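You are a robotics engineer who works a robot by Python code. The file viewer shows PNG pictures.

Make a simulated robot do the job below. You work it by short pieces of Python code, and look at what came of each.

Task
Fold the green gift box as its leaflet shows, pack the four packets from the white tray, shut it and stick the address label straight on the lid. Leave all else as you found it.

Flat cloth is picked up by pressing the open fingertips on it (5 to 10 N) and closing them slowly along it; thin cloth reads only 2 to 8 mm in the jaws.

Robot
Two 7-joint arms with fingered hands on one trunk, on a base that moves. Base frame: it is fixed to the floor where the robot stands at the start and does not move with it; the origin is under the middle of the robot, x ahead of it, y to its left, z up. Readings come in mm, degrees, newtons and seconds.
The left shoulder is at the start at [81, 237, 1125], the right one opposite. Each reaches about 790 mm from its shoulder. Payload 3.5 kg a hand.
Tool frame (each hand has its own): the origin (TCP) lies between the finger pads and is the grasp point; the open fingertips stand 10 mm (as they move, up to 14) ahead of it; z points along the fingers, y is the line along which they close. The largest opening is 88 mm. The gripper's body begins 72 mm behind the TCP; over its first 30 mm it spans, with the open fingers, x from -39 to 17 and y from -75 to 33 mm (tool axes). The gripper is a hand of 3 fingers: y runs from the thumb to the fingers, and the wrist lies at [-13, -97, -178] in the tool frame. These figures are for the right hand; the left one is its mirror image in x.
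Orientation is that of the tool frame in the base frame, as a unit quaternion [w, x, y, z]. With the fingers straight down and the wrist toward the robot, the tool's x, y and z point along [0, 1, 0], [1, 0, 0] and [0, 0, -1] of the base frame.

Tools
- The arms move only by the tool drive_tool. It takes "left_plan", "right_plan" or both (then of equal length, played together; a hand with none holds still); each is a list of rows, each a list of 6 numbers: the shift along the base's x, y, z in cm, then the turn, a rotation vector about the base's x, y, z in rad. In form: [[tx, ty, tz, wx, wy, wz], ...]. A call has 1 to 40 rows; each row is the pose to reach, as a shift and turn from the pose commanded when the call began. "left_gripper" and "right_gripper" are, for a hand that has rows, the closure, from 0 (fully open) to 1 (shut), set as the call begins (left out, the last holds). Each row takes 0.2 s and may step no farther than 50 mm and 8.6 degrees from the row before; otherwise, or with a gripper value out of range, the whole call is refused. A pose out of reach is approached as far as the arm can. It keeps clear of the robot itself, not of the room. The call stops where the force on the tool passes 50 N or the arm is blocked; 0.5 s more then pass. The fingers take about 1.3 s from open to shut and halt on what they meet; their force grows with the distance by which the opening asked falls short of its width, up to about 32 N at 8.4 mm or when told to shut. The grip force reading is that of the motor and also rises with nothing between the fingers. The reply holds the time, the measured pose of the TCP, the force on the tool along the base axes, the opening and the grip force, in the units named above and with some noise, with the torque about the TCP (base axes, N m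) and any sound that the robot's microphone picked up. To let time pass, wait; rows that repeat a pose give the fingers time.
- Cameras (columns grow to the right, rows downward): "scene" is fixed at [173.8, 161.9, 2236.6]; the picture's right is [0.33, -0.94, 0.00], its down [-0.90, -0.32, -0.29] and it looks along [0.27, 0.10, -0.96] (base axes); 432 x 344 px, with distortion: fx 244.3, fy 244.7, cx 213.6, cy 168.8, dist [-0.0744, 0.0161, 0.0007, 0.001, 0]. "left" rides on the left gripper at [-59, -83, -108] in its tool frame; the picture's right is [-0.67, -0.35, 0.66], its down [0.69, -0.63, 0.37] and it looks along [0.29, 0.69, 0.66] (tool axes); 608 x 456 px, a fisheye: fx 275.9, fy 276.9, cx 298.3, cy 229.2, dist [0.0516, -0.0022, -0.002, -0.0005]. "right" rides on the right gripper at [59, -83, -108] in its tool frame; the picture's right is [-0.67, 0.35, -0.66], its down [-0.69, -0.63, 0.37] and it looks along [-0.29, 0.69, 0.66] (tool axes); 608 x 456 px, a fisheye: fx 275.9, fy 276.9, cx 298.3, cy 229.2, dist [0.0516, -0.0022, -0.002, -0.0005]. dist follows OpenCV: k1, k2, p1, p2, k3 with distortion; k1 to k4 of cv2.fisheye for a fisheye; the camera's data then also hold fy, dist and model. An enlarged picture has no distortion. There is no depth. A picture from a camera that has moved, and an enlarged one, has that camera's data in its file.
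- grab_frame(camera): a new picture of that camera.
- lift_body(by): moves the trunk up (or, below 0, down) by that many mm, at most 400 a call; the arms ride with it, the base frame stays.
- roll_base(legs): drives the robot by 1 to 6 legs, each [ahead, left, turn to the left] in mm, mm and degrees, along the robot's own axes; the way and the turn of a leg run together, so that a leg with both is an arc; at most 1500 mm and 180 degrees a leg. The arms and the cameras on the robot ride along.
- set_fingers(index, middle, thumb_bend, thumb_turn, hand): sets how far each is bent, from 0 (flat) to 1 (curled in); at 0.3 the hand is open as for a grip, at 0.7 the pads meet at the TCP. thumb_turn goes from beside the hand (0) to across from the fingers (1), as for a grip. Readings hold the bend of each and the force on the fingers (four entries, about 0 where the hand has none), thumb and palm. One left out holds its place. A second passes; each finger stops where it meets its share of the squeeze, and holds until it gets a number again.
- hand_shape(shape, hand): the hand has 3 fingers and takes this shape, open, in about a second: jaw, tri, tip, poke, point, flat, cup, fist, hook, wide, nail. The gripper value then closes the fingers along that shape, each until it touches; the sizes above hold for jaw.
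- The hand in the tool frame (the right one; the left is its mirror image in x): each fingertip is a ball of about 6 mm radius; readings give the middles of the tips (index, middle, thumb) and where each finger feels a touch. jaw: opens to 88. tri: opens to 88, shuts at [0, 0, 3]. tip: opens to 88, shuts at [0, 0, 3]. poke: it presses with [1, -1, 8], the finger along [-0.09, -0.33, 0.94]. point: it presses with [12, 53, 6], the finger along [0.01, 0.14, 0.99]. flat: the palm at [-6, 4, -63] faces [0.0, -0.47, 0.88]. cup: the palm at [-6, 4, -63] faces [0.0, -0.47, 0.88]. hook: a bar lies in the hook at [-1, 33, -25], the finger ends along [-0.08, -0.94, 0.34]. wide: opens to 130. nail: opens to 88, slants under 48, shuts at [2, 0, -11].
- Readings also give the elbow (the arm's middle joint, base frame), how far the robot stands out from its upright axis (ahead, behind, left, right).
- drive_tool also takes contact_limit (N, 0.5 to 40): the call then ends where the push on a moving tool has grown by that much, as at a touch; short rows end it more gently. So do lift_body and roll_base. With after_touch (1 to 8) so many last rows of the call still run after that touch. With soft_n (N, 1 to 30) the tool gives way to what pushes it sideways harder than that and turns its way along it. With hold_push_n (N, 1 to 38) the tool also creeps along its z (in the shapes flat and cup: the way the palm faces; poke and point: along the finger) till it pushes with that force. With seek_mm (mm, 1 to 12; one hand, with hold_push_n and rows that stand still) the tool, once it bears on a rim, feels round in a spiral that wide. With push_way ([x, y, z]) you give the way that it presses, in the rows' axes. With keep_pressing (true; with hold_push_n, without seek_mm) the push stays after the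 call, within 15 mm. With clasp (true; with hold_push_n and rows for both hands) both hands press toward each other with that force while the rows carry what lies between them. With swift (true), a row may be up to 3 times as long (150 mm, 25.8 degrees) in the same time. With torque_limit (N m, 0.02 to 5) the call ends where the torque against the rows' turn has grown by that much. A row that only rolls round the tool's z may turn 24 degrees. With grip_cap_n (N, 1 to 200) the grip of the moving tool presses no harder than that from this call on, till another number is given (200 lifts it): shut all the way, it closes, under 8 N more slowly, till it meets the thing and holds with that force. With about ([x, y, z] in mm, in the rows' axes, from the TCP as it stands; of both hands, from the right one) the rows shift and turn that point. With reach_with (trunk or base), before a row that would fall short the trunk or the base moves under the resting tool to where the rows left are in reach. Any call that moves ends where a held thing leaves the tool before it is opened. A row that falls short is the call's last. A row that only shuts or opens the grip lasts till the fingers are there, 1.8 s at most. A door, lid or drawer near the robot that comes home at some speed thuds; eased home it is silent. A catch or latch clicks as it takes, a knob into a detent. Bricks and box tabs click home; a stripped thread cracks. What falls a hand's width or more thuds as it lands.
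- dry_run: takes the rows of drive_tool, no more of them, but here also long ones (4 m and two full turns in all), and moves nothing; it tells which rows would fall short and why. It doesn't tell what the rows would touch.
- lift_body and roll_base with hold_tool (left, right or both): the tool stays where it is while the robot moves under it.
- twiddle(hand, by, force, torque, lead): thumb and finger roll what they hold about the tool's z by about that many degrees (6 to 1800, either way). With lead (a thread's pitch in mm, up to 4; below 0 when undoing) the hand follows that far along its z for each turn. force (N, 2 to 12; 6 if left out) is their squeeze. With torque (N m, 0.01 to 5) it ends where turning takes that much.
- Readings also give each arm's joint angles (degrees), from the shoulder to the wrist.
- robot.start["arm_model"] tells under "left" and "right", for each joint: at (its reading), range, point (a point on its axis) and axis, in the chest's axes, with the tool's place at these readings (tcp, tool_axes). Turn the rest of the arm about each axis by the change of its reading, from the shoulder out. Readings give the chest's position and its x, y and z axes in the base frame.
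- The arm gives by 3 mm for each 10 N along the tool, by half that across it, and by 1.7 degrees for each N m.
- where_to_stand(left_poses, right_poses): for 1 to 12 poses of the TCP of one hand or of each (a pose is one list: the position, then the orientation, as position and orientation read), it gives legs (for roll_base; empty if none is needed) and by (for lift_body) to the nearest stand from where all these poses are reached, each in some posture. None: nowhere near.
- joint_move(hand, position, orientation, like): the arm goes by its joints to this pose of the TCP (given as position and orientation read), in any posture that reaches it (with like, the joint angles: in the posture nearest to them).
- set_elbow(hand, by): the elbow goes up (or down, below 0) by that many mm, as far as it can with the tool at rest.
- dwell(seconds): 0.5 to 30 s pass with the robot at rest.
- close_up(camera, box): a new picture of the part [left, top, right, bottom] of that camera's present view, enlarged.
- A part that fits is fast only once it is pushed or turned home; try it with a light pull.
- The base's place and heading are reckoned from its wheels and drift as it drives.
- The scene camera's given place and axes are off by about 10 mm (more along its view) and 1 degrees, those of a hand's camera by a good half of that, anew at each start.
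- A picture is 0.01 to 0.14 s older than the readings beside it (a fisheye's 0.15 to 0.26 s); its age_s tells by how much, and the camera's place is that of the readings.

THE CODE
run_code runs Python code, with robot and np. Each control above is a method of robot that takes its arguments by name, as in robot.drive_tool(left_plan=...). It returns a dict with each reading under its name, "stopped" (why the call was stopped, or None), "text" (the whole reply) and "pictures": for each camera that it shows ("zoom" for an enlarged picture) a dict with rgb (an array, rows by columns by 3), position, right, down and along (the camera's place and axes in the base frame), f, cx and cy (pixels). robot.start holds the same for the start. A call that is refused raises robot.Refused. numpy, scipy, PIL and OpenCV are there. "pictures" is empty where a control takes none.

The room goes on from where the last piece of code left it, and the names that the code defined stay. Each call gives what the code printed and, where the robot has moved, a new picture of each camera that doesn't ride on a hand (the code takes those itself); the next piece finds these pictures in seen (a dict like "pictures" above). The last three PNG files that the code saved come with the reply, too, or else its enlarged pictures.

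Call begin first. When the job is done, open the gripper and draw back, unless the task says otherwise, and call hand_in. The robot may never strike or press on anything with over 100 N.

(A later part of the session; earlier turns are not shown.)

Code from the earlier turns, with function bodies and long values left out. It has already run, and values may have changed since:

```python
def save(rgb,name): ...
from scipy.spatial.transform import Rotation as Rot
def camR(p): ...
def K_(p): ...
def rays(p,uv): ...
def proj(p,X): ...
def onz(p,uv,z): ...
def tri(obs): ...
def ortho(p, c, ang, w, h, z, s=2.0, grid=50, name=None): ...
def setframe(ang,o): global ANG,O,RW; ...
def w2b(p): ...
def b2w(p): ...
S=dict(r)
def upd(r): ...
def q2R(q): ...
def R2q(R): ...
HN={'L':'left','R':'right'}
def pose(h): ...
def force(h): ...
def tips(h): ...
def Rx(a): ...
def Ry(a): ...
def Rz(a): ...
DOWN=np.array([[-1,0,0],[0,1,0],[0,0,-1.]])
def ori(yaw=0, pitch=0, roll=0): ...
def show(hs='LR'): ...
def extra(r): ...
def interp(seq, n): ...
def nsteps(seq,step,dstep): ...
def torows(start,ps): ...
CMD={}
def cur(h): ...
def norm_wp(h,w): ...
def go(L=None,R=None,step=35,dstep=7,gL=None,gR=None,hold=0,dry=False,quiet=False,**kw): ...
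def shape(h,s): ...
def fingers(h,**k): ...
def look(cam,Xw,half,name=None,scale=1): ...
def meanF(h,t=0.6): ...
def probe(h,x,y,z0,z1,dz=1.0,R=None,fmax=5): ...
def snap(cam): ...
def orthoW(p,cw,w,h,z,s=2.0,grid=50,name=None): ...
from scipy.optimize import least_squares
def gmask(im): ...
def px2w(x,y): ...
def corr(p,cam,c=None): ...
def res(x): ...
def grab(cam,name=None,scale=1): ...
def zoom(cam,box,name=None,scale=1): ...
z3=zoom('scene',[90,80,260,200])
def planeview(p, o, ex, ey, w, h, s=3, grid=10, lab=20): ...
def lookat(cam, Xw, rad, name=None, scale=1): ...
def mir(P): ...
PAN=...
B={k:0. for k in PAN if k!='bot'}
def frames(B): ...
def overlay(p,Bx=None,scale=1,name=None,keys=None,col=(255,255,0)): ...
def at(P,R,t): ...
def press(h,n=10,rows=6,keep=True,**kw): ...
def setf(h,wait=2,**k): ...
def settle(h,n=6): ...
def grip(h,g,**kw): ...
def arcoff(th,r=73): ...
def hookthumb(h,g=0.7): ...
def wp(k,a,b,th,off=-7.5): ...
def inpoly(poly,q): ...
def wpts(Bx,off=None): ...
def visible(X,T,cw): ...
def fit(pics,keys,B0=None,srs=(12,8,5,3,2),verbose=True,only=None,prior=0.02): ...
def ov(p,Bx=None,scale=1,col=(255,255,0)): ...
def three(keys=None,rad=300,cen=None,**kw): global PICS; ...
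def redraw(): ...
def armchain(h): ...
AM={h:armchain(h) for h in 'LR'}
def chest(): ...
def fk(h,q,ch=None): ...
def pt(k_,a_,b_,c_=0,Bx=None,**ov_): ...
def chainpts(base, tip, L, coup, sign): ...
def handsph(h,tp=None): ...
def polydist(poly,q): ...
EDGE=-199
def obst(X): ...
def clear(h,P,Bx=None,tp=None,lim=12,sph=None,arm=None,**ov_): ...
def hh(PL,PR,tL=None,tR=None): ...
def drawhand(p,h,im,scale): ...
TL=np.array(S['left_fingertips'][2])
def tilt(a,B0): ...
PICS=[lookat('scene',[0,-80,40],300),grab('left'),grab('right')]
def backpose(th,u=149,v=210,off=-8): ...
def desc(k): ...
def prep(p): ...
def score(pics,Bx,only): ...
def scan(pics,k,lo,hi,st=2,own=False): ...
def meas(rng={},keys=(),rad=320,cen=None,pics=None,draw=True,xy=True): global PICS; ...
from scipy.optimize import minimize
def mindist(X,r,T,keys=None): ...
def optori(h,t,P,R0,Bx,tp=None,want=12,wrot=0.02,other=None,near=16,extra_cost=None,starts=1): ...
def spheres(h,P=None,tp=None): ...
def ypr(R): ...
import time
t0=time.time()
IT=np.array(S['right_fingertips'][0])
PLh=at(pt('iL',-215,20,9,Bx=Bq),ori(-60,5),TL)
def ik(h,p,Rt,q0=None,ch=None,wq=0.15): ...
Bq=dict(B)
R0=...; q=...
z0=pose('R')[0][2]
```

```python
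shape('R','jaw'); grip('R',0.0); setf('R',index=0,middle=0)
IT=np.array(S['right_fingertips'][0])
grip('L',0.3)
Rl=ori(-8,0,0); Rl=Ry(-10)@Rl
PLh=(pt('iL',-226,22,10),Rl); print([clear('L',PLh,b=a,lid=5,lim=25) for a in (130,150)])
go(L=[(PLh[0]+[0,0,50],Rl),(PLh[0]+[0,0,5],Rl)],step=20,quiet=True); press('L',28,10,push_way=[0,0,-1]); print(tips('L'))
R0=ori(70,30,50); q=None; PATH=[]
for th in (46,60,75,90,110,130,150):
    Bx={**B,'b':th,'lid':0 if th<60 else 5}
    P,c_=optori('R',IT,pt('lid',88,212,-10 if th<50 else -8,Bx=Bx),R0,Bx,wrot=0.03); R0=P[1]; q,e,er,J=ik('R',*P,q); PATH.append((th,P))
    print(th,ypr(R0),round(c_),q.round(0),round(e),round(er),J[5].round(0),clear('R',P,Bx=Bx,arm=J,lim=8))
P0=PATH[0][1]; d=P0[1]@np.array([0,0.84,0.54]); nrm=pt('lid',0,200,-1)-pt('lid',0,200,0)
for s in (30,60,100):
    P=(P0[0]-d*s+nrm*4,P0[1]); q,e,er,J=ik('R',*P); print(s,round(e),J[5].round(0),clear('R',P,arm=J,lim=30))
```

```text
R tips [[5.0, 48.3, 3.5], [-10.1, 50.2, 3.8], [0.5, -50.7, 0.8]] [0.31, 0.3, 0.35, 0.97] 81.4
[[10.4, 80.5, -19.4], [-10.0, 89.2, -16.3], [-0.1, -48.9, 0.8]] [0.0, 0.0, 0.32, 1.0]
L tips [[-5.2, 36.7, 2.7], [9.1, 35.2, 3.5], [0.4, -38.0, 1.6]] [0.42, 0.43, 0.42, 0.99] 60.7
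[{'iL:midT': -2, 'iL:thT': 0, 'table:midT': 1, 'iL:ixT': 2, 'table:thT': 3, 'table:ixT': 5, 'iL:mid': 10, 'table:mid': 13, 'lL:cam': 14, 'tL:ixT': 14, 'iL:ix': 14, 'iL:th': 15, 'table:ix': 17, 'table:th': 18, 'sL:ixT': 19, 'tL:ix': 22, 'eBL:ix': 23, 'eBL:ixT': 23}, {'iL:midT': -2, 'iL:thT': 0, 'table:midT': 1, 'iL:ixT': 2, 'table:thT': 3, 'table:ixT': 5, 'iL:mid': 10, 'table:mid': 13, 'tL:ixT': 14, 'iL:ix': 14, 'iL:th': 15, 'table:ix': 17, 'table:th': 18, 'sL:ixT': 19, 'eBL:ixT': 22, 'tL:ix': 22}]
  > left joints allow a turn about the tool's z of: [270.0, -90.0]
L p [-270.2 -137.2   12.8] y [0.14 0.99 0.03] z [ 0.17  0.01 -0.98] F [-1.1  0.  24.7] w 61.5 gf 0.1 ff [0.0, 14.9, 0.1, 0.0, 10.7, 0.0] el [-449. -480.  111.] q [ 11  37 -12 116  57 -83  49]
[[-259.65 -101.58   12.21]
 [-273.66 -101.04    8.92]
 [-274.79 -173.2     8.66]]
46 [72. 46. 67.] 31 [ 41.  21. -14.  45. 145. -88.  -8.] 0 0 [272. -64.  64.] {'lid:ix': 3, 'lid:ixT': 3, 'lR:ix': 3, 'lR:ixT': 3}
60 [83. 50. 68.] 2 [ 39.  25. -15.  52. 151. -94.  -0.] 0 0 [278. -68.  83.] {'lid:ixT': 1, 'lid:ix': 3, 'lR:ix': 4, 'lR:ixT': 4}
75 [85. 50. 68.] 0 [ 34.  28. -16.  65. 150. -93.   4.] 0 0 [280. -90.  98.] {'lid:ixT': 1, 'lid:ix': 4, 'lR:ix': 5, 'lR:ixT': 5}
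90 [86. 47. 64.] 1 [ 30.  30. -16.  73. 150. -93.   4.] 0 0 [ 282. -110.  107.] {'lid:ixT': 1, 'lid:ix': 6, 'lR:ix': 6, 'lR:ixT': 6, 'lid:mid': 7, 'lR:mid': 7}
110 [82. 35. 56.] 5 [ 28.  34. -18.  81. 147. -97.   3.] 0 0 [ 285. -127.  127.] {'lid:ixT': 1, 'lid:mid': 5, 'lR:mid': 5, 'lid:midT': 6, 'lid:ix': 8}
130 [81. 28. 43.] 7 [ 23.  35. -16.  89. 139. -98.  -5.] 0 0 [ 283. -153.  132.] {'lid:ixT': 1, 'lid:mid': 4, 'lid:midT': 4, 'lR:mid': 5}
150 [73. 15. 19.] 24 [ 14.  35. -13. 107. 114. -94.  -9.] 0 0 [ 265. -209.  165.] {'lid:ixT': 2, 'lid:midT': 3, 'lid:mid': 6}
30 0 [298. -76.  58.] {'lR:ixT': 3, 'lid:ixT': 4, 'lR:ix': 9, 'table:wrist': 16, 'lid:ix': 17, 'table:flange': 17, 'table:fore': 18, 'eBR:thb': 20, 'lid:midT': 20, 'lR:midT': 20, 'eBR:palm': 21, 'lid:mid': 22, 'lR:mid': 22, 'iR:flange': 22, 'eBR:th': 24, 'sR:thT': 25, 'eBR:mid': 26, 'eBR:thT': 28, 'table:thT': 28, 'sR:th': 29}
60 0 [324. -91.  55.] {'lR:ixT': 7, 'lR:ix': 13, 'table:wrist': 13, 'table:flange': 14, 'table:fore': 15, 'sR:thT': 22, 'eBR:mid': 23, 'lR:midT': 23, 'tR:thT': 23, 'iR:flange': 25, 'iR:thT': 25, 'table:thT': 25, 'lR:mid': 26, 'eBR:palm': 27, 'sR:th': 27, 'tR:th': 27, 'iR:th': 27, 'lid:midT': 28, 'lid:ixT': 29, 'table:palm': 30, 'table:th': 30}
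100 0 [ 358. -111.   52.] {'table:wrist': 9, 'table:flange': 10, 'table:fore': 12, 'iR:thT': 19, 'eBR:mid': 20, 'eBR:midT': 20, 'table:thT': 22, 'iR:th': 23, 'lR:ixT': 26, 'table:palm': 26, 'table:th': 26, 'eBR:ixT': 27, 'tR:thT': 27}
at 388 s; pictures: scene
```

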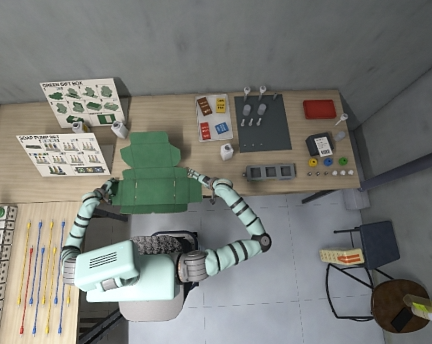

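```python
Bn=dict(B)
def lidpose(th,u=86,off=-8):
    o=[np.interp(th,[46,90,130,155],v) for v in ([68,77,78,76],[31,31,25,19],[52,52,40,24])]
    return at(pt('lid',u,212,off,Bx=Bn,b=th,lid=np.interp(th,[46,90],[0,5])),ori(*o),IT)
APP=[lidpose(46,200,-16),lidpose(46,140,-16),lidpose(46,86,-17)]
q=None
for P in APP:
    q,e,er,J=ik('R',*P,q); print(round(e),J[5].round(0),clear('R',P,arm=J,lim=30))
P=(APP[0][0]+[10,-50,40],APP[0][1]); print(clear('R',P,lim=30))
r=go(R=[P]+APP,step=20)
if not r['stopped']:
    lookat('right',tips('R')[0],90,'c.png')
    prev=46
    for a1 in (70,88,102):
        go(R=[lidpose(a) for a in np.linspace(prev,a1,4)[1:]],step=8,dstep=4,hold=3,quiet=True); prev=a1
        print(a1,tips('R')[0],force('R'),force('L'),S['right_finger forces'])
    B.update(b=100,lid=5)
    meas({'b':(85,115),'lid':(-5,20),'lR':(10,60)},cen=[-40,-130,100])
```

```text
10 [391. -41. 107.] {'botR:wrist': -20, 'botR:flange': -3, 'botR:fore': -1, 'table:thT': 22, 'iR:thT': 25}
2 [335. -26.  99.] {'botR:wrist': -4, 'botR:fore': 2, 'eBR:thT': 19, 'table:thT': 22, 'lR:ixT': 24, 'iR:thT': 24, 'tR:thT': 27, 'eBR:th': 28, 'sR:thT': 28, 'lR:ix': 29}
0 [282. -21.  96.] {'eBR:th': -1, 'eBR:thT': -1, 'eBR:thb': 8, 'lid:ix': 9, 'lid:ixT': 9, 'lR:ix': 9, 'lR:ixT': 10, 'lR:palm': 20, 'sR:thT': 21, 'table:thT': 21, 'lid:mid': 26, 'lR:mid': 26, 'lid:midT': 29, 'table:th': 30}
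{}
  > right hand out of reach, approached as far as the arm can: row 11 (row 11: the arm is stretched; short by 3.0 mm and 0.0 degrees)
  > right joints allow a turn about the tool's z of: [0.0, 0.0]
R p [204.9 -57.4  58.4] y [-0.64  0.7   0.32] z [-0.73 -0.43 -0.52] F [ 0.1  0.6 -0.2] w 117.5 gf 0.1 ff [0.0, 0.0, 0.0, 0.0, 0.1, 0.1] el [ 309. -287.  223.] q [  56   31  -11   15  152 -121  -16]
70 [ 46.13 -26.83 113.58] [-0.11  1.56 -1.1 ] [-0.56  0.99 26.8 ] [0.6, 0.0, 0.0, 0.0, 0.0, 0.0]
88 [ 47.92 -60.86 137.73] [0.94 0.69 0.1 ] [-0.7  0.4 27.2] [1.3, 0.0, 0.0, 0.1, 0.1, 0.1]
102 [  42.84 -109.19  142.59] [-0.55  0.77  0.2 ] [-0.28  0.88 25.3 ] [0.9, 0.0, 0.1, 0.0, 0.1, 0.0]
 scan b 97.0 85.6 med 36.1
 scan lid 5.0 58.4 med 22.5
 scan lR 32.0 12.3 med 7.4
{'x': -42.3, 'y': -164.0, 'yaw': -1.3, 'b': 95.1, 'lid': 6.3, 'lR': 30.8} n 1336 med 0.59
at 402 s; pictures: scene, a.png, b.png, c.png
```

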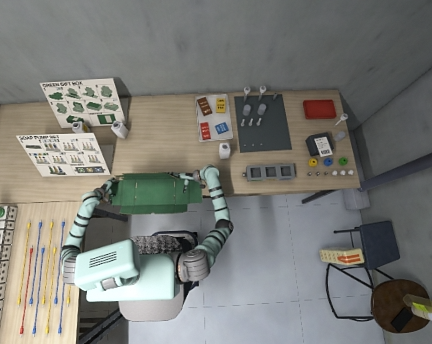

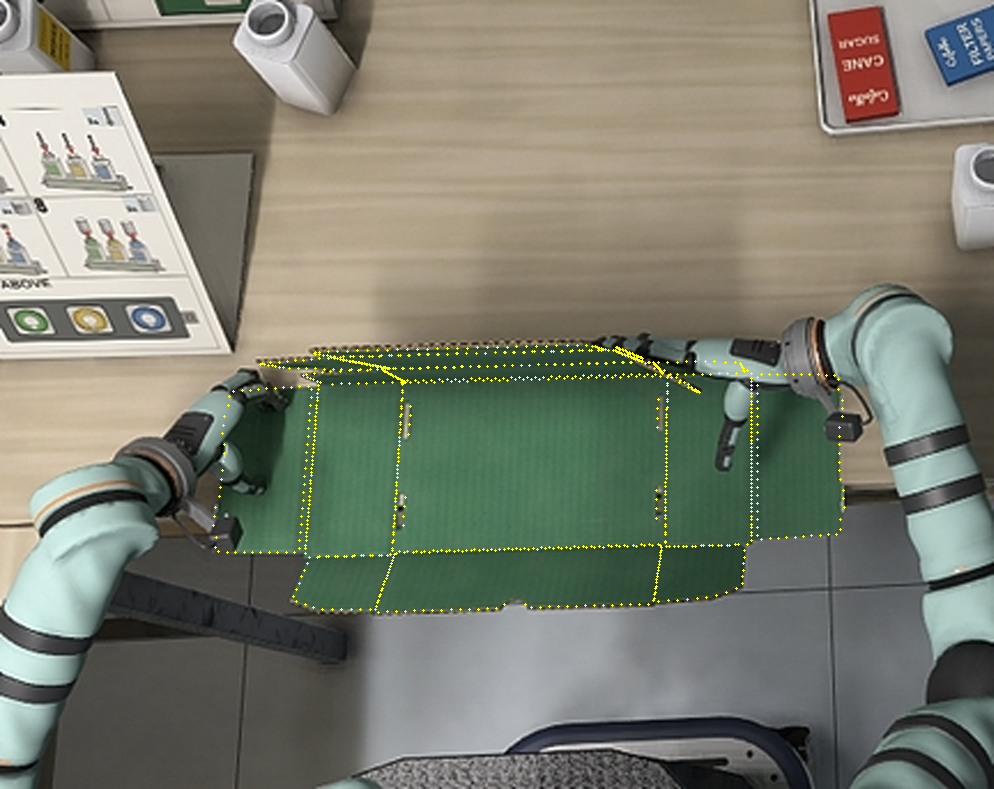

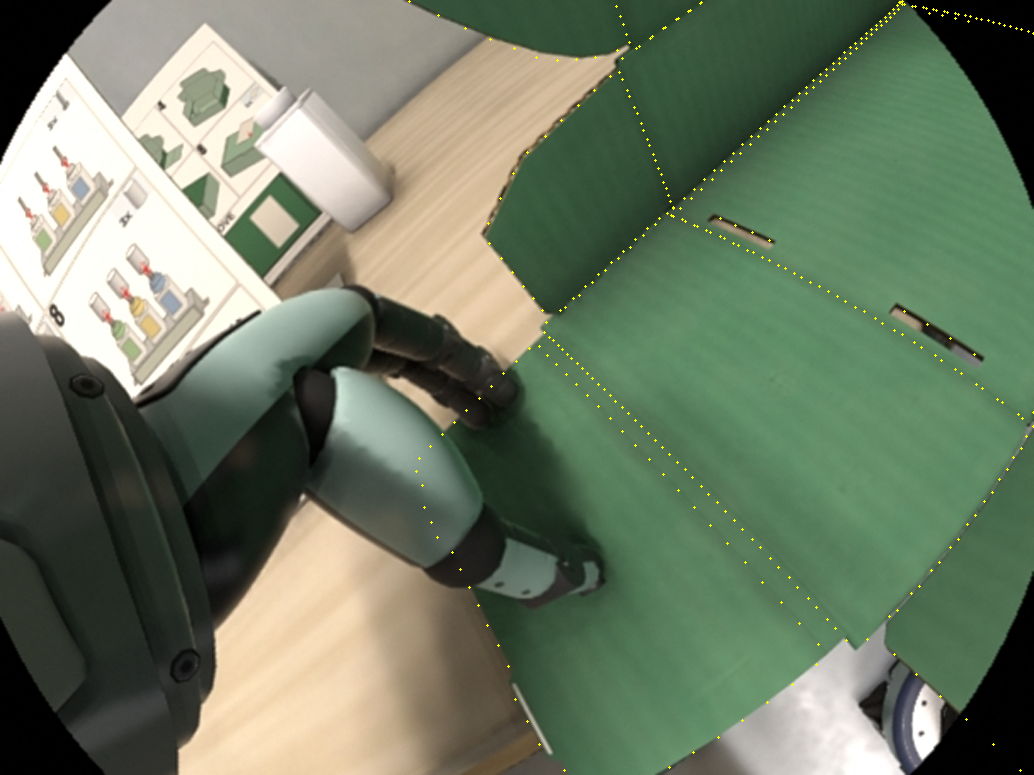

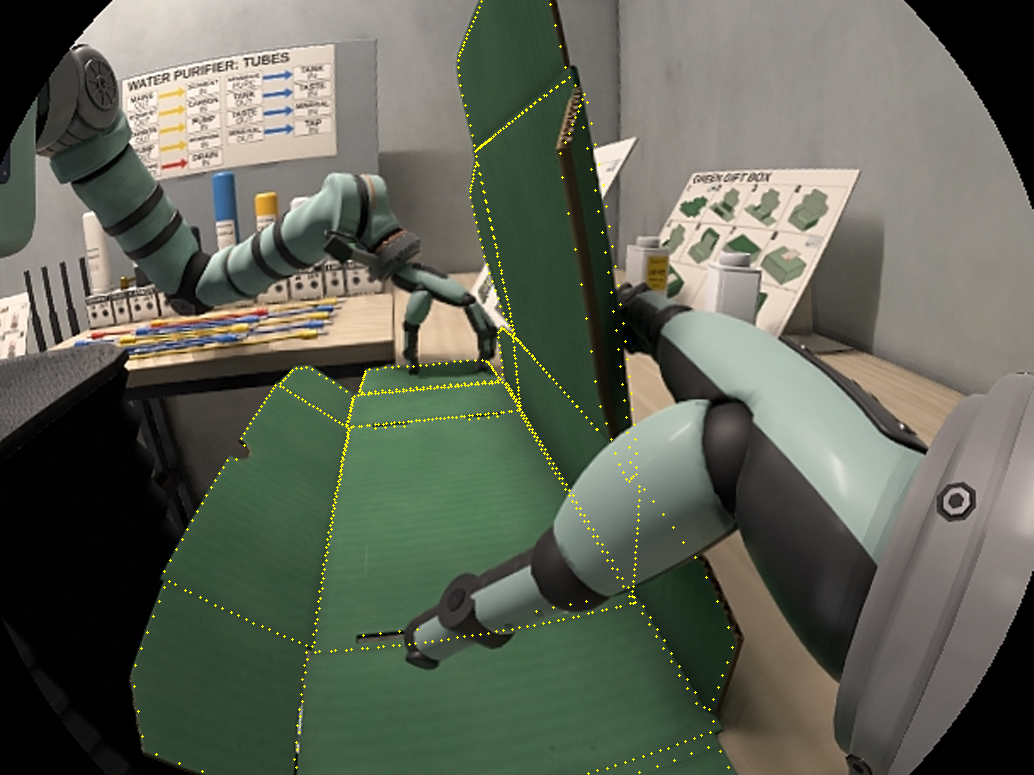

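```python
z4=zoom('scene',[195,125,255,175])
a=orthoW(z3,[380,60],220,220,0,3,20); b=orthoW(z4,[380,60],220,220,0,3,20)
save(np.hstack([a,b]),'a.png')
```

```text
at 402 s; pictures: a.png
```

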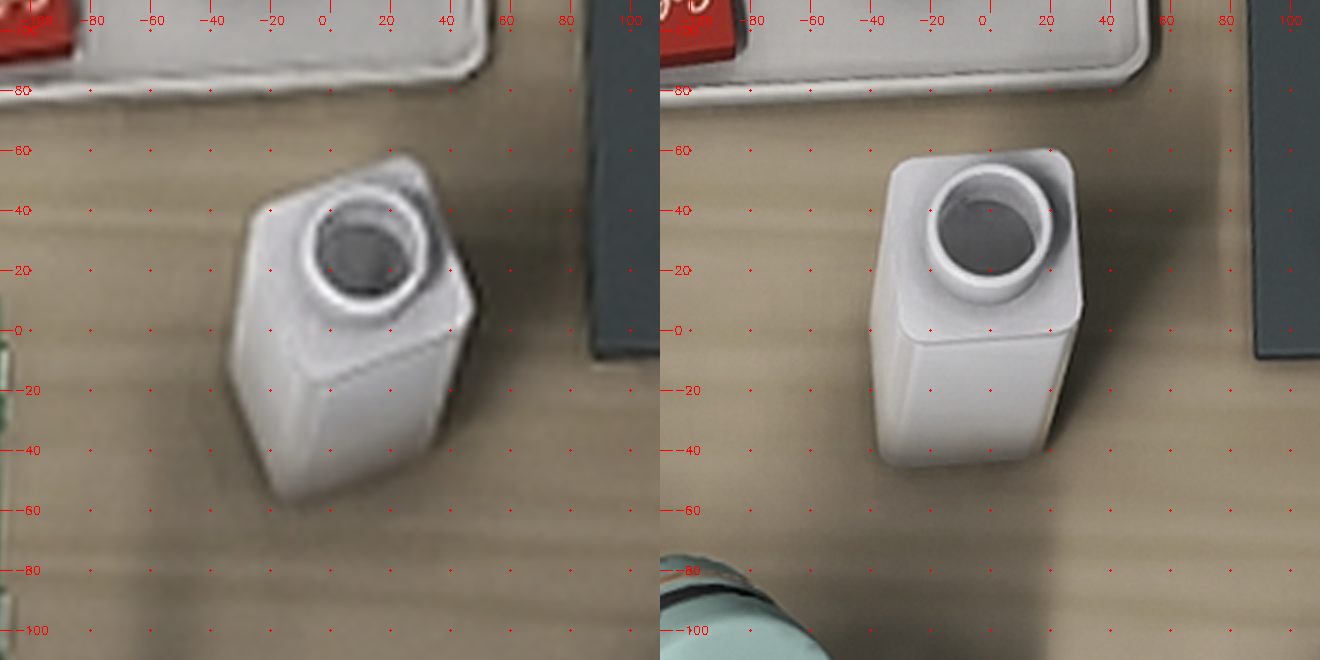

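```python
BOTR=[371,44]
def obst(X):
    o={}
    def bx(lo,hi): return np.linalg.norm(np.maximum(0,np.maximum(np.array(lo)-X,X-np.array(hi))),axis=1)
    o['table']=bx([-2000,EDGE,-70],[2000,480,0])
    def cyl(c,r,hh): return np.hypot(np.maximum(0,np.hypot(X[:,0]-c[0],X[:,1]-c[1])-r),np.maximum(0,X[:,2]-hh))
    o['botR']=cyl(BOTR,40,145); o['botL']=cyl([-252,212],40,145)
    n=np.array([-264,148.])/np.hypot(264,148); dl=np.maximum(0,(X[:,1]+52)*n[0]+X[:,2]*n[1])
    o['leaf']=np.sqrt(dl**2+np.maximum(0,X[:,0]+303)**2+np.maximum(0,X[:,2]-266)**2+np.maximum(0,X[:,1]-142)**2)
    o['leaf2']=bx([-700,275,0],[-228,470,270]); o['tray']=bx([205,132,0],[435,468,22]); o['jig']=bx([468,-135,0],[800,-30,50])
    o['table2']=bx([-1300,-1500,-70],[-440,-199,25]); o['wall']=bx([-2000,478,0],[2000,600,2000])
    return o
go0=go
class Unsafe(Exception): pass
def pathcheck(h,w,boxok=None,tp=None,allow=(),Bx=None):
    seq=norm_wp(h,w); P=interp(seq,nsteps(seq,25,10)); sph=handsph(h,tp); q=None; worst={}; emax=0
    for p in P:
        q,e,er,J=ik(h,*p,q); emax=max(emax,e)
        for k,v in clear(h,p,sph=sph,arm=J,lim=15,Bx=Bx).items(): worst[k]=min(worst.get(k,99),v)
    bad={}
    for k,v in worst.items():
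        a,b=k.split(':')
        if a in allow: continue
        if a in PAN:
            if boxok is not True and a not in (boxok or ()) and v<2: bad[k]=v
        elif a=='table':
            if b in('wrist','fore','upper','flange','cam') and v<12 or v<-4: bad[k]=v
        elif v<12: bad[k]=v
    return bad,emax,worst
def go(L=None,R=None,box=None,allow=(),chk=True,**kw):
    if chk and not kw.get('dry'):
        for h,w in (('L',L),('R',R)):
            if w is None or (isinstance(w,tuple) and w[0] is None and w[1] is None): continue
            bad,e,_=pathcheck(h,w,box,allow=allow)
            if bad: raise Unsafe(f'{h} {bad}')
            if e>5: print('  ik warn',h,round(e))
    return go0(L=L,R=R,**kw)
prev=102
for a1 in (125,142,153):
    go(R=[lidpose(a) for a in np.linspace(prev,a1,4)[1:]],step=8,dstep=4,hold=3,quiet=True,box=True); prev=a1
    print(a1,tips('R')[0],force('R'),force('L'),S['right_finger forces'])
B.update(b=146,lid=6)
meas({'b':(130,160),'lid':(-5,20),'lR':(10,60)},cen=[-40,-200,60])
```

```text
125 [  47.09 -156.3   106.39] [0.45 1.33 0.4 ] [ 0.02 -0.98 27.5 ] [1.3, 0.1, 0.0, 0.0, 0.0, 0.0]
142 [  45.39 -178.26   94.02] [-0.12  0.48  1.5 ] [ 1.02  1.41 27.7 ] [0.0, 1.9, 0.0, 0.1, 0.0, 0.0]
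153 [  43.48 -200.3    72.08] [-1.8  6.6 16.3] [ 2.21 -0.16 28.9 ] [0.0, 6.3, 0.0, 0.0, 11.3, 0.0]
 scan b 146.0 70.3 med 43.4
 scan lid 17.0 53.8 med 40.3
 scan lR 30.0 10.0 med 8.5
{'x': -42.3, 'y': -171.1, 'yaw': -2.7, 'b': 140.4, 'lid': 24.3, 'lR': 28.7} n 935 med 0.52
at 409 s; pictures: scene, a.png, b.png, c.png
```

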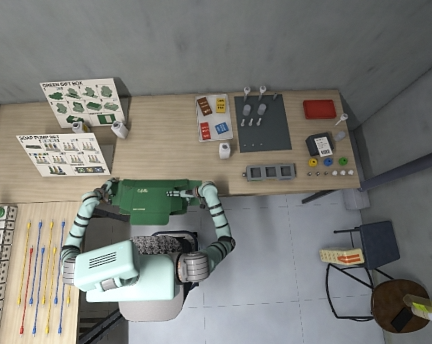

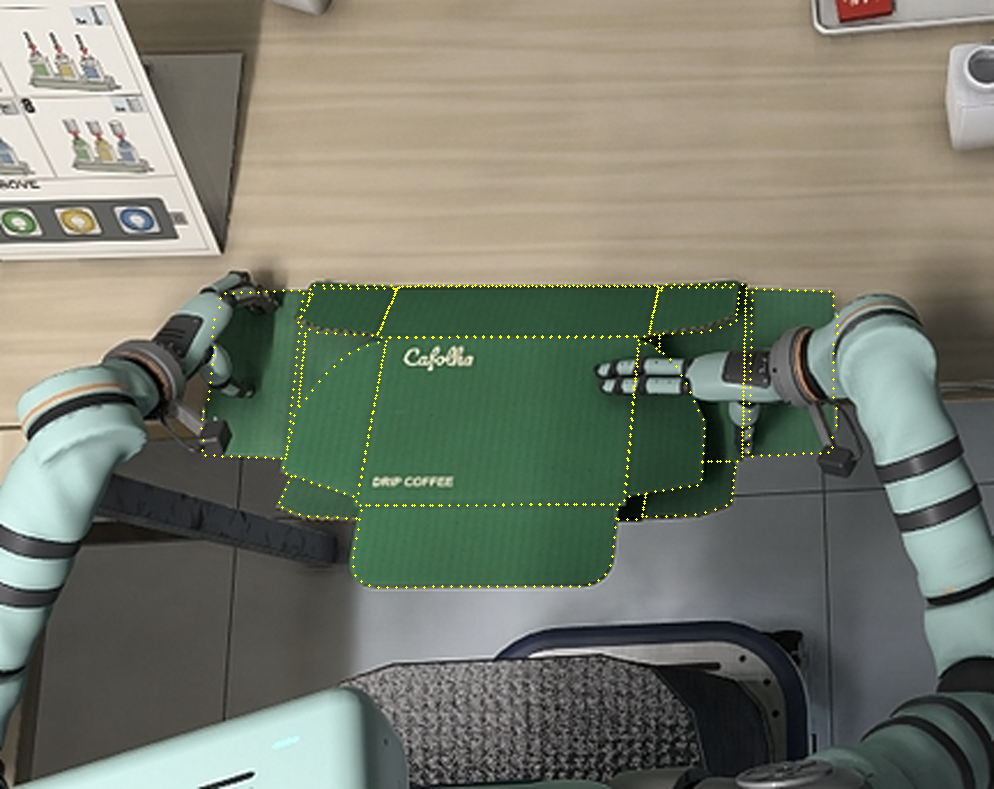

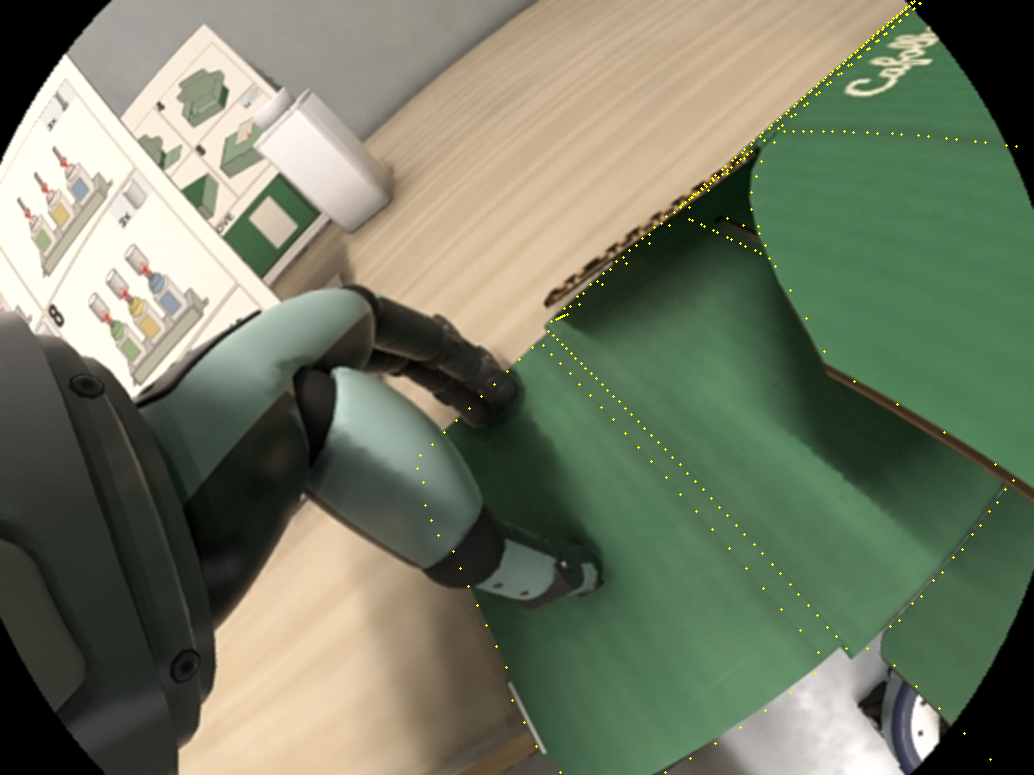

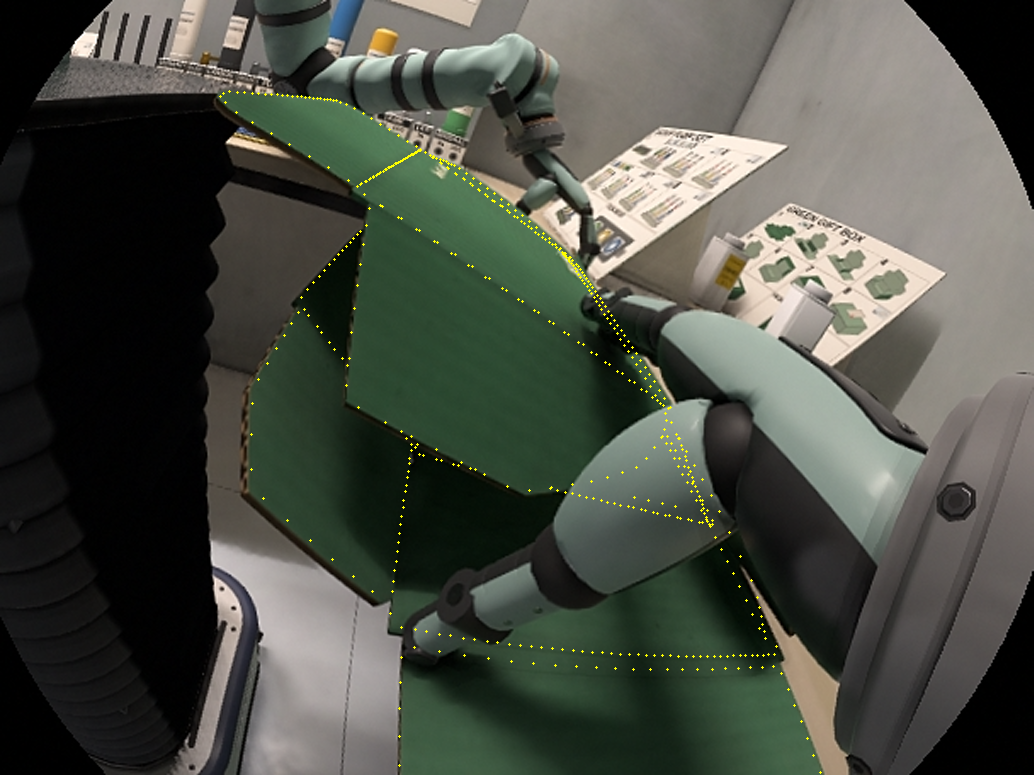

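```python
Bsave=dict(B)
try:
    B.update(b=135,lid=28); B.update(fit(PICS,['x','y','yaw','b','lid','rx','z','ry','f'],srs=(8,5,3,2),prior=0.1))
except Exception as e: print(e)
B.update(Bsave)
go(R=[lidpose(a) for a in (142,125,105,85,70)],step=10,dstep=5,hold=2,quiet=True,box=True); print(force('R'),S['right_finger forces'])
upd(robot.dwell(seconds=4))
B.update(b=82,lid=10)
meas({'b':(60,100),'lid':(-5,30),'lR':(10,60)},cen=[-40,-130,100])
```

```text
{'x': -42.5, 'y': -171.3, 'yaw': -2.6, 'b': 139.6, 'lid': 25.5, 'rx': -0.0, 'z': 0.8, 'ry': 0.3, 'f': 38.4} n 910 med 0.45
[-0.99  2.04  0.5 ] [1.6, 0.1, 0.0, 0.0, 0.1, 0.1]
 scan b 98.0 36.1 med 8.0
 scan lid 9.0 30.9 med 6.9
 scan lR 56.0 3.9 med 2.6
{'x': -42.3, 'y': -171.5, 'yaw': -3.0, 'b': 103.0, 'lid': 1.9, 'lR': 53.0} n 820 med 0.77
at 414 s; pictures: scene, a.png, b.png, c.png
```

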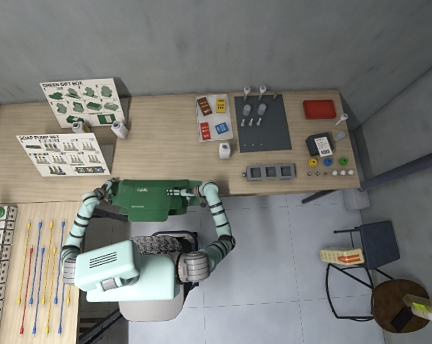

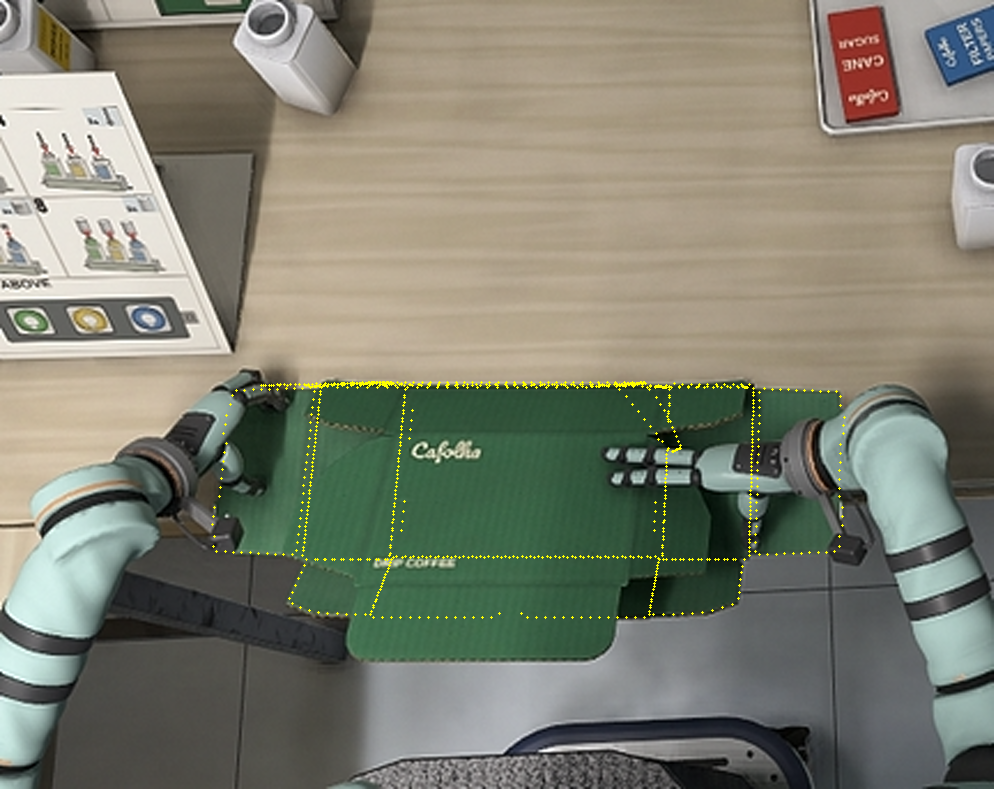

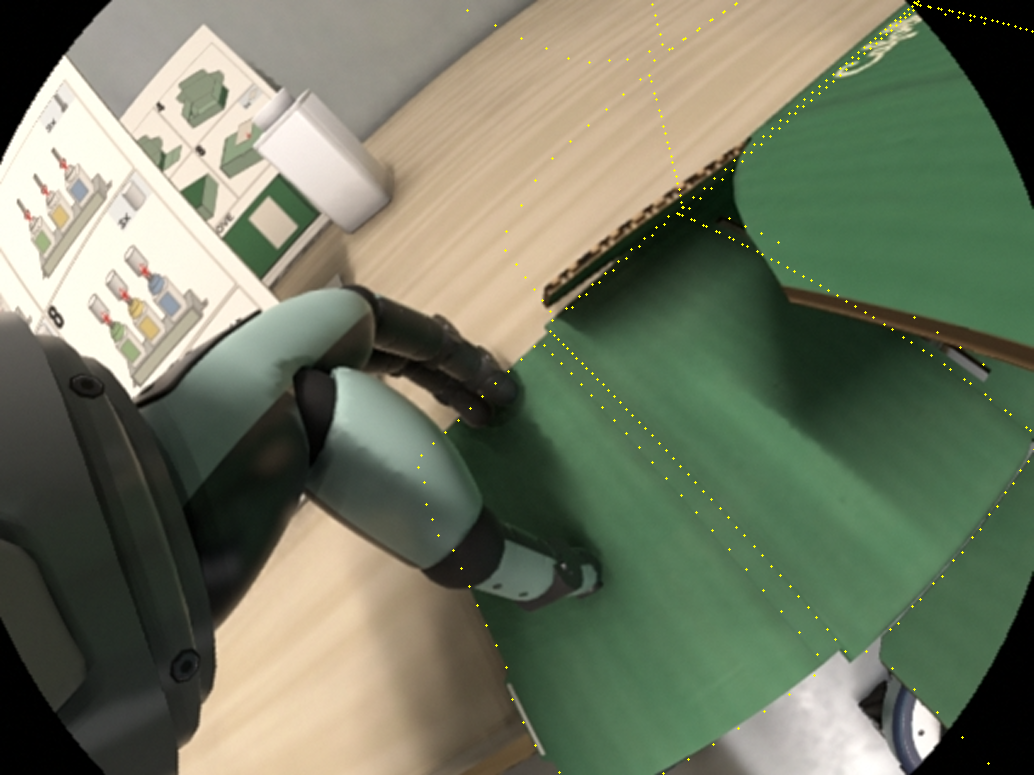

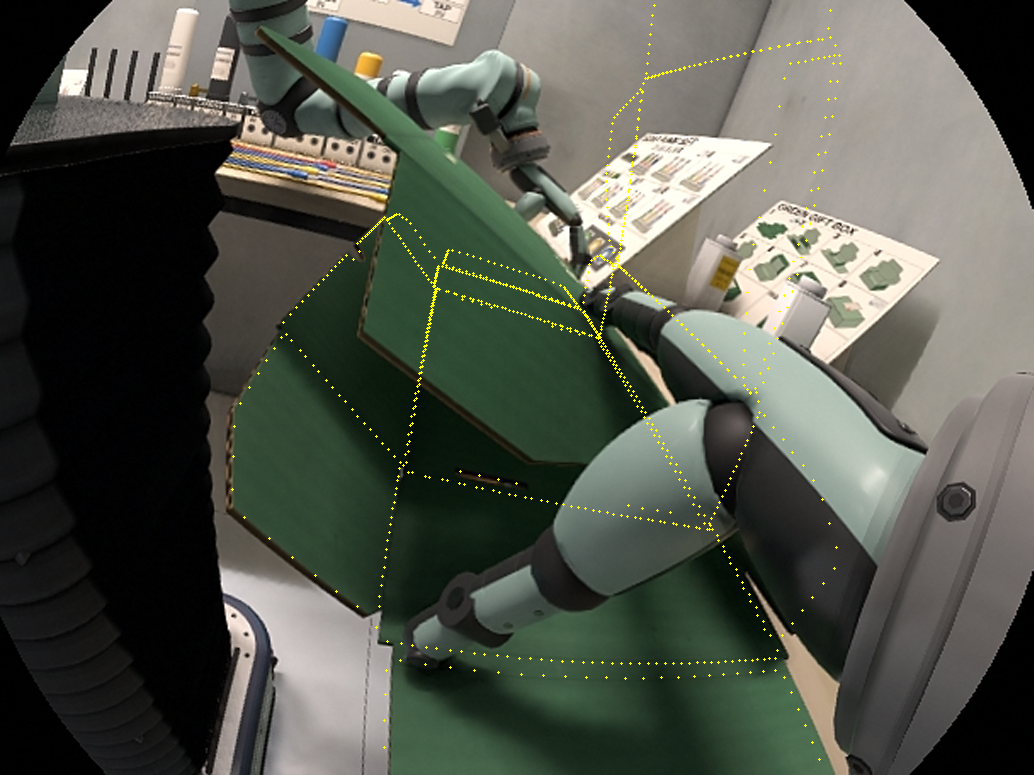

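```python
show(); print(S['stopped'])
B.update(Bsave); B.update(b=137,lid=14)
_drive=robot.drive_tool
def extra(r):
    for l in r['text'].split('\n'):
        k=l.split(':')[0]
        if 'joints allow a turn' in l: continue
        if not(k.startswith('left_') or k.startswith('right_') or k in('time_s','trunk travel left (down, up)','robot x, y, heading','stands out','chest position','chest axes')): print('  >',l)
def go0(L=None,R=None,step=35,dstep=7,gL=None,gR=None,hold=0,dry=False,quiet=False,**kw):
    seqs={h:norm_wp(h,w) for h,w in (('L',L),('R',R)) if w is not None}
    m=max(len(s) for s in seqs.values())
    for s in seqs.values():
        while len(s)<m: s.append(s[-1])
    n=np.max([nsteps(s,step,dstep) for s in seqs.values()],axis=0)
    P={h:interp(s,n)+[s[-1]]*hold for h,s in seqs.items()}
    N=len(next(iter(P.values()))); st={h:s[0] for h,s in seqs.items()}
    if dry:
        idx=np.unique(np.linspace(0,N-1,min(N,40)).round().astype(int))
        r=robot.dry_run(**{HN[h]+'_plan':torows(st[h],[P[h][i] for i in idx]) for h in P}); print(r['text']); return r
    nch=int(np.ceil(N/40)); ch=int(np.ceil(N/nch))
    for i in range(0,N,ch):
        a={HN[h]+'_plan':torows(st[h],P[h][i:i+ch]) for h in P}
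        if i==0:
            if gL is not None: a['left_gripper']=gL
            if gR is not None: a['right_gripper']=gR
        r=upd(robot.drive_tool(**a,**kw))
        bad=r['stopped'] or any(k in kw for k in('hold_push_n','soft_n'))
        for h in P:
            st[h]=P[h][i:i+ch][-1]
            if bad or np.linalg.norm(pose(h)[0]-st[h][0])>6 or (np.linalg.norm(force(h))<1.5 and np.linalg.norm(pose(h)[0]-st[h][0])>3.0): CMD.pop(h,None); st[h]=pose(h)
            else: CMD[h]=st[h]
        extra(r)
        if r['stopped']: break
    if not quiet: show(''.join(P))
    if r['stopped'] and 'contact_limit' not in kw: raise Unsafe('stopped: '+r['stopped'])
    return r
print([ (a,lidpose(a)[0].round(0)) for a in (153,142,125)])
go(R=[lidpose(a) for a in (135,125,105,85,70)],step=10,dstep=5,hold=2,box=True)
```

```text
L p [-269.3 -137.3   12.1] y [0.14 0.99 0.02] z [ 0.17 -0.01 -0.98] F [ 0.2  0.5 28.2] w 60.2 gf 0.5 ff [0.0, 9.1, 0.0, 0.0, 19.6, 0.0] el [-454. -480.  112.] q [ 12  37 -12 116  58 -84  50]
R p [ 106.3 -228.6   31.2] y [-0.87  0.38  0.32] z [-0.45 -0.35 -0.82] F [-0.3  1.4  2.2] w 117.8 gf 1.2 ff [2.3, 0.0, 0.0, 0.1, 0.0, 0.0] el [ 340. -466.   94.] q [  15   30   -9  100  123 -102   -8]
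None
[(153, array([ 108., -232.,   20.])), (142, array([ 105., -223.,   41.])), (125, array([ 101., -201.,   68.]))]
R p [ 93.5 -88.   81.2] y [-0.71  0.64  0.31] z [-0.68 -0.5  -0.53] F [ 1.4 -1.   4.5] w 119.2 gf 2.4 ff [0.1, 0.0, 0.0, 0.1, 4.5, 0.1] el [ 302. -339.  154.] q [  41   27  -12   59  140 -101   -1]
at 418 s; pictures: scene
```

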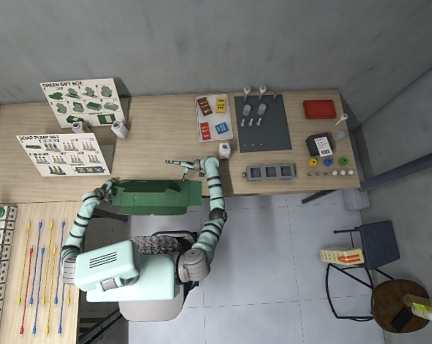

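```python
B.update(b=85,lid=12,lR=29)
meas({'b':(60,110),'lid':(-5,35),'lR':(10,60),'eBR':(-40,30)},cen=[-20,-110,100]); print(tips('R'),clear('R',pose('R')))
```

```text
scan b 106.0 117.7 med 19.7
 scan lid 13.0 74.9 med 39.8
 scan lR 32.0 16.1 med 11.1
 scan eBR 2.0 6.1 med 1.5
{'x': -41.8, 'y': -170.9, 'yaw': -2.9, 'b': 105.0, 'lid': 14.8, 'lR': 31.5, 'eBR': 2.2} n 1111 med 0.58
[[  49.38  -32.02  124.97]
 [  42.44  -19.37  107.89]
 [ 128.6  -124.86   69.25]] {'eBR:thT': -1, 'eBR:th': 10}
at 418 s; pictures: a.png, b.png, c.png
```

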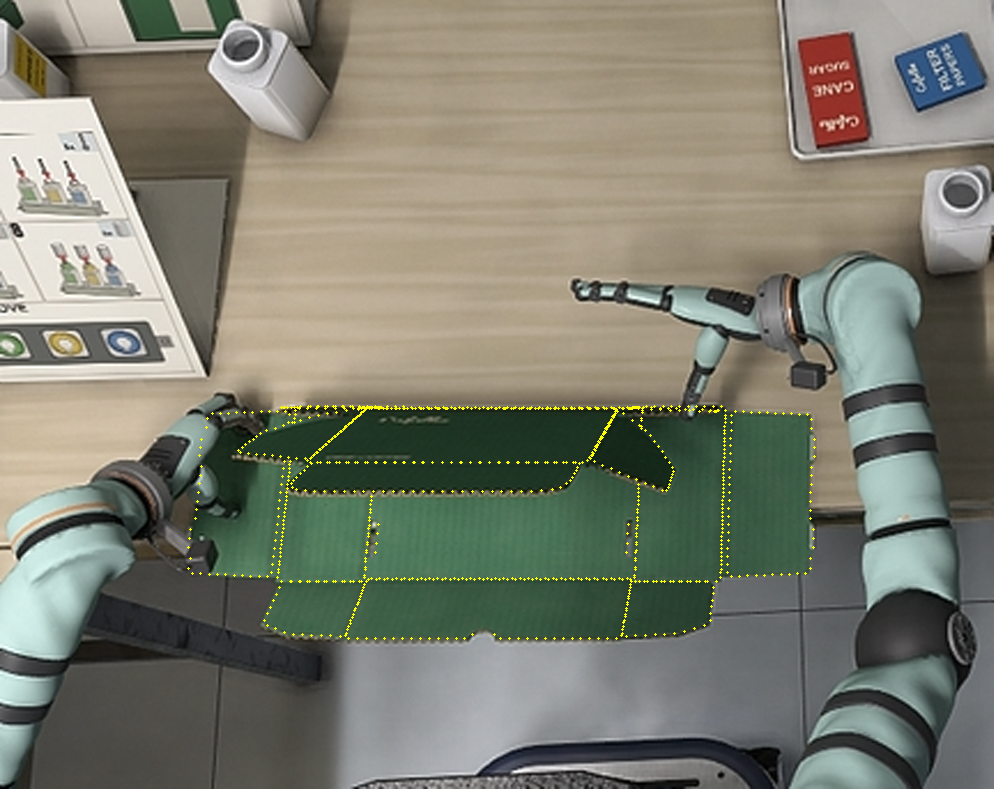

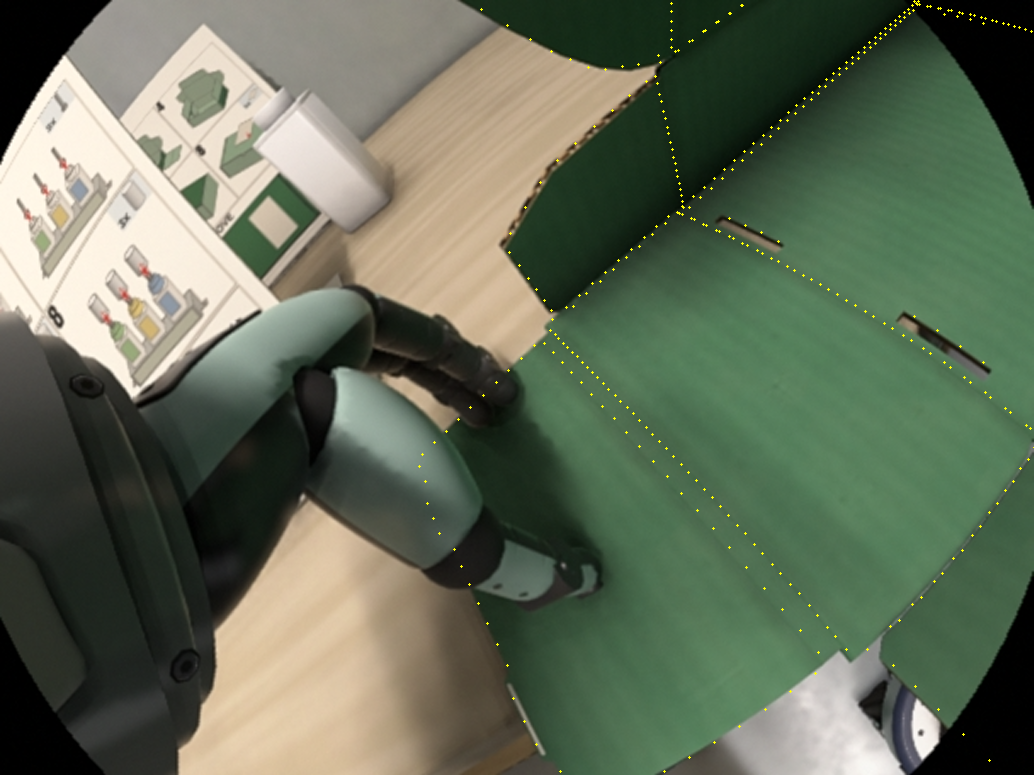

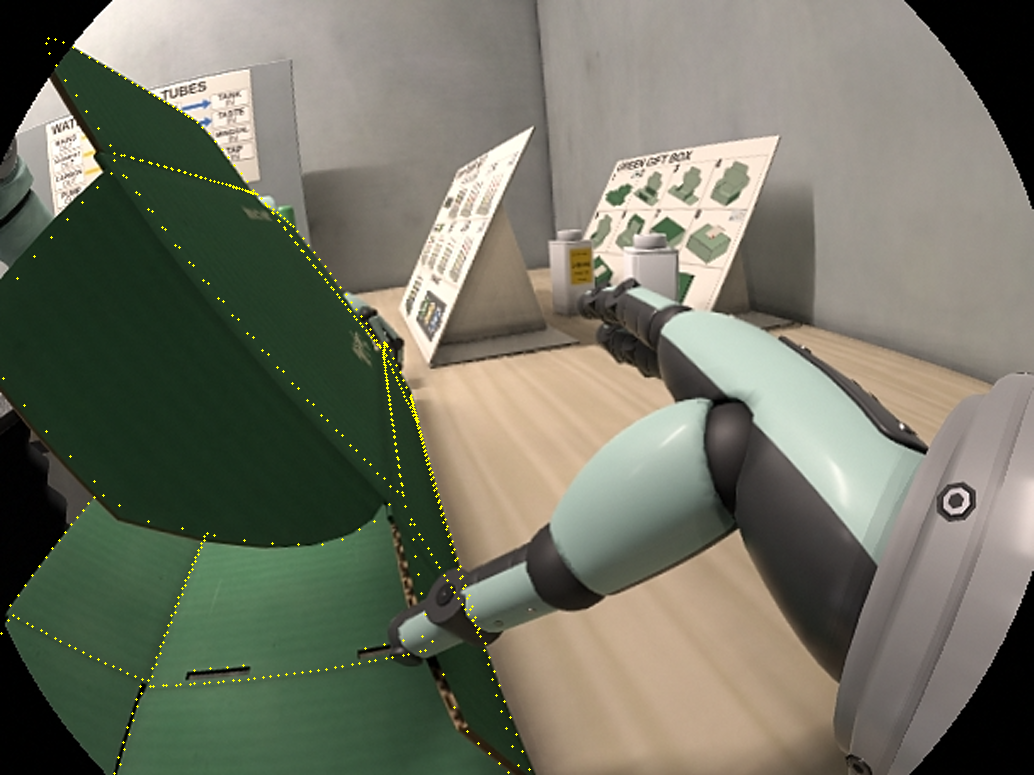

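```python
p,R=pose('R')
go(R=[(p+[0,0,25],R),(p+[40,-10,70],R)],step=15,box=['eBR'],quiet=True)
for t in (1,8,20):
    upd(robot.dwell(seconds=t)); meas({'b':(80,115)},['lid','lR','eBR','f'],cen=[-20,-130,100],draw=(t==20))
```

```text
scan b 104.0 122.2 med 49.5
{'x': -42.0, 'y': -171.4, 'yaw': -3.0, 'b': 104.9, 'lid': 14.2, 'lR': 30.8, 'eBR': 2.2, 'f': 37.7} n 1137 med 0.49
 scan b 106.0 117.0 med 48.5
{'x': -42.1, 'y': -171.4, 'yaw': -3.0, 'b': 105.0, 'lid': 14.2, 'lR': 30.6, 'eBR': 2.2, 'f': 37.6} n 1141 med 0.5
 scan b 106.0 115.7 med 48.2
{'x': -42.0, 'y': -171.4, 'yaw': -3.0, 'b': 105.0, 'lid': 14.1, 'lR': 30.8, 'eBR': 2.4, 'f': 37.7} n 1159 med 0.5
at 449 s; pictures: scene, a.png, b.png, c.png
```

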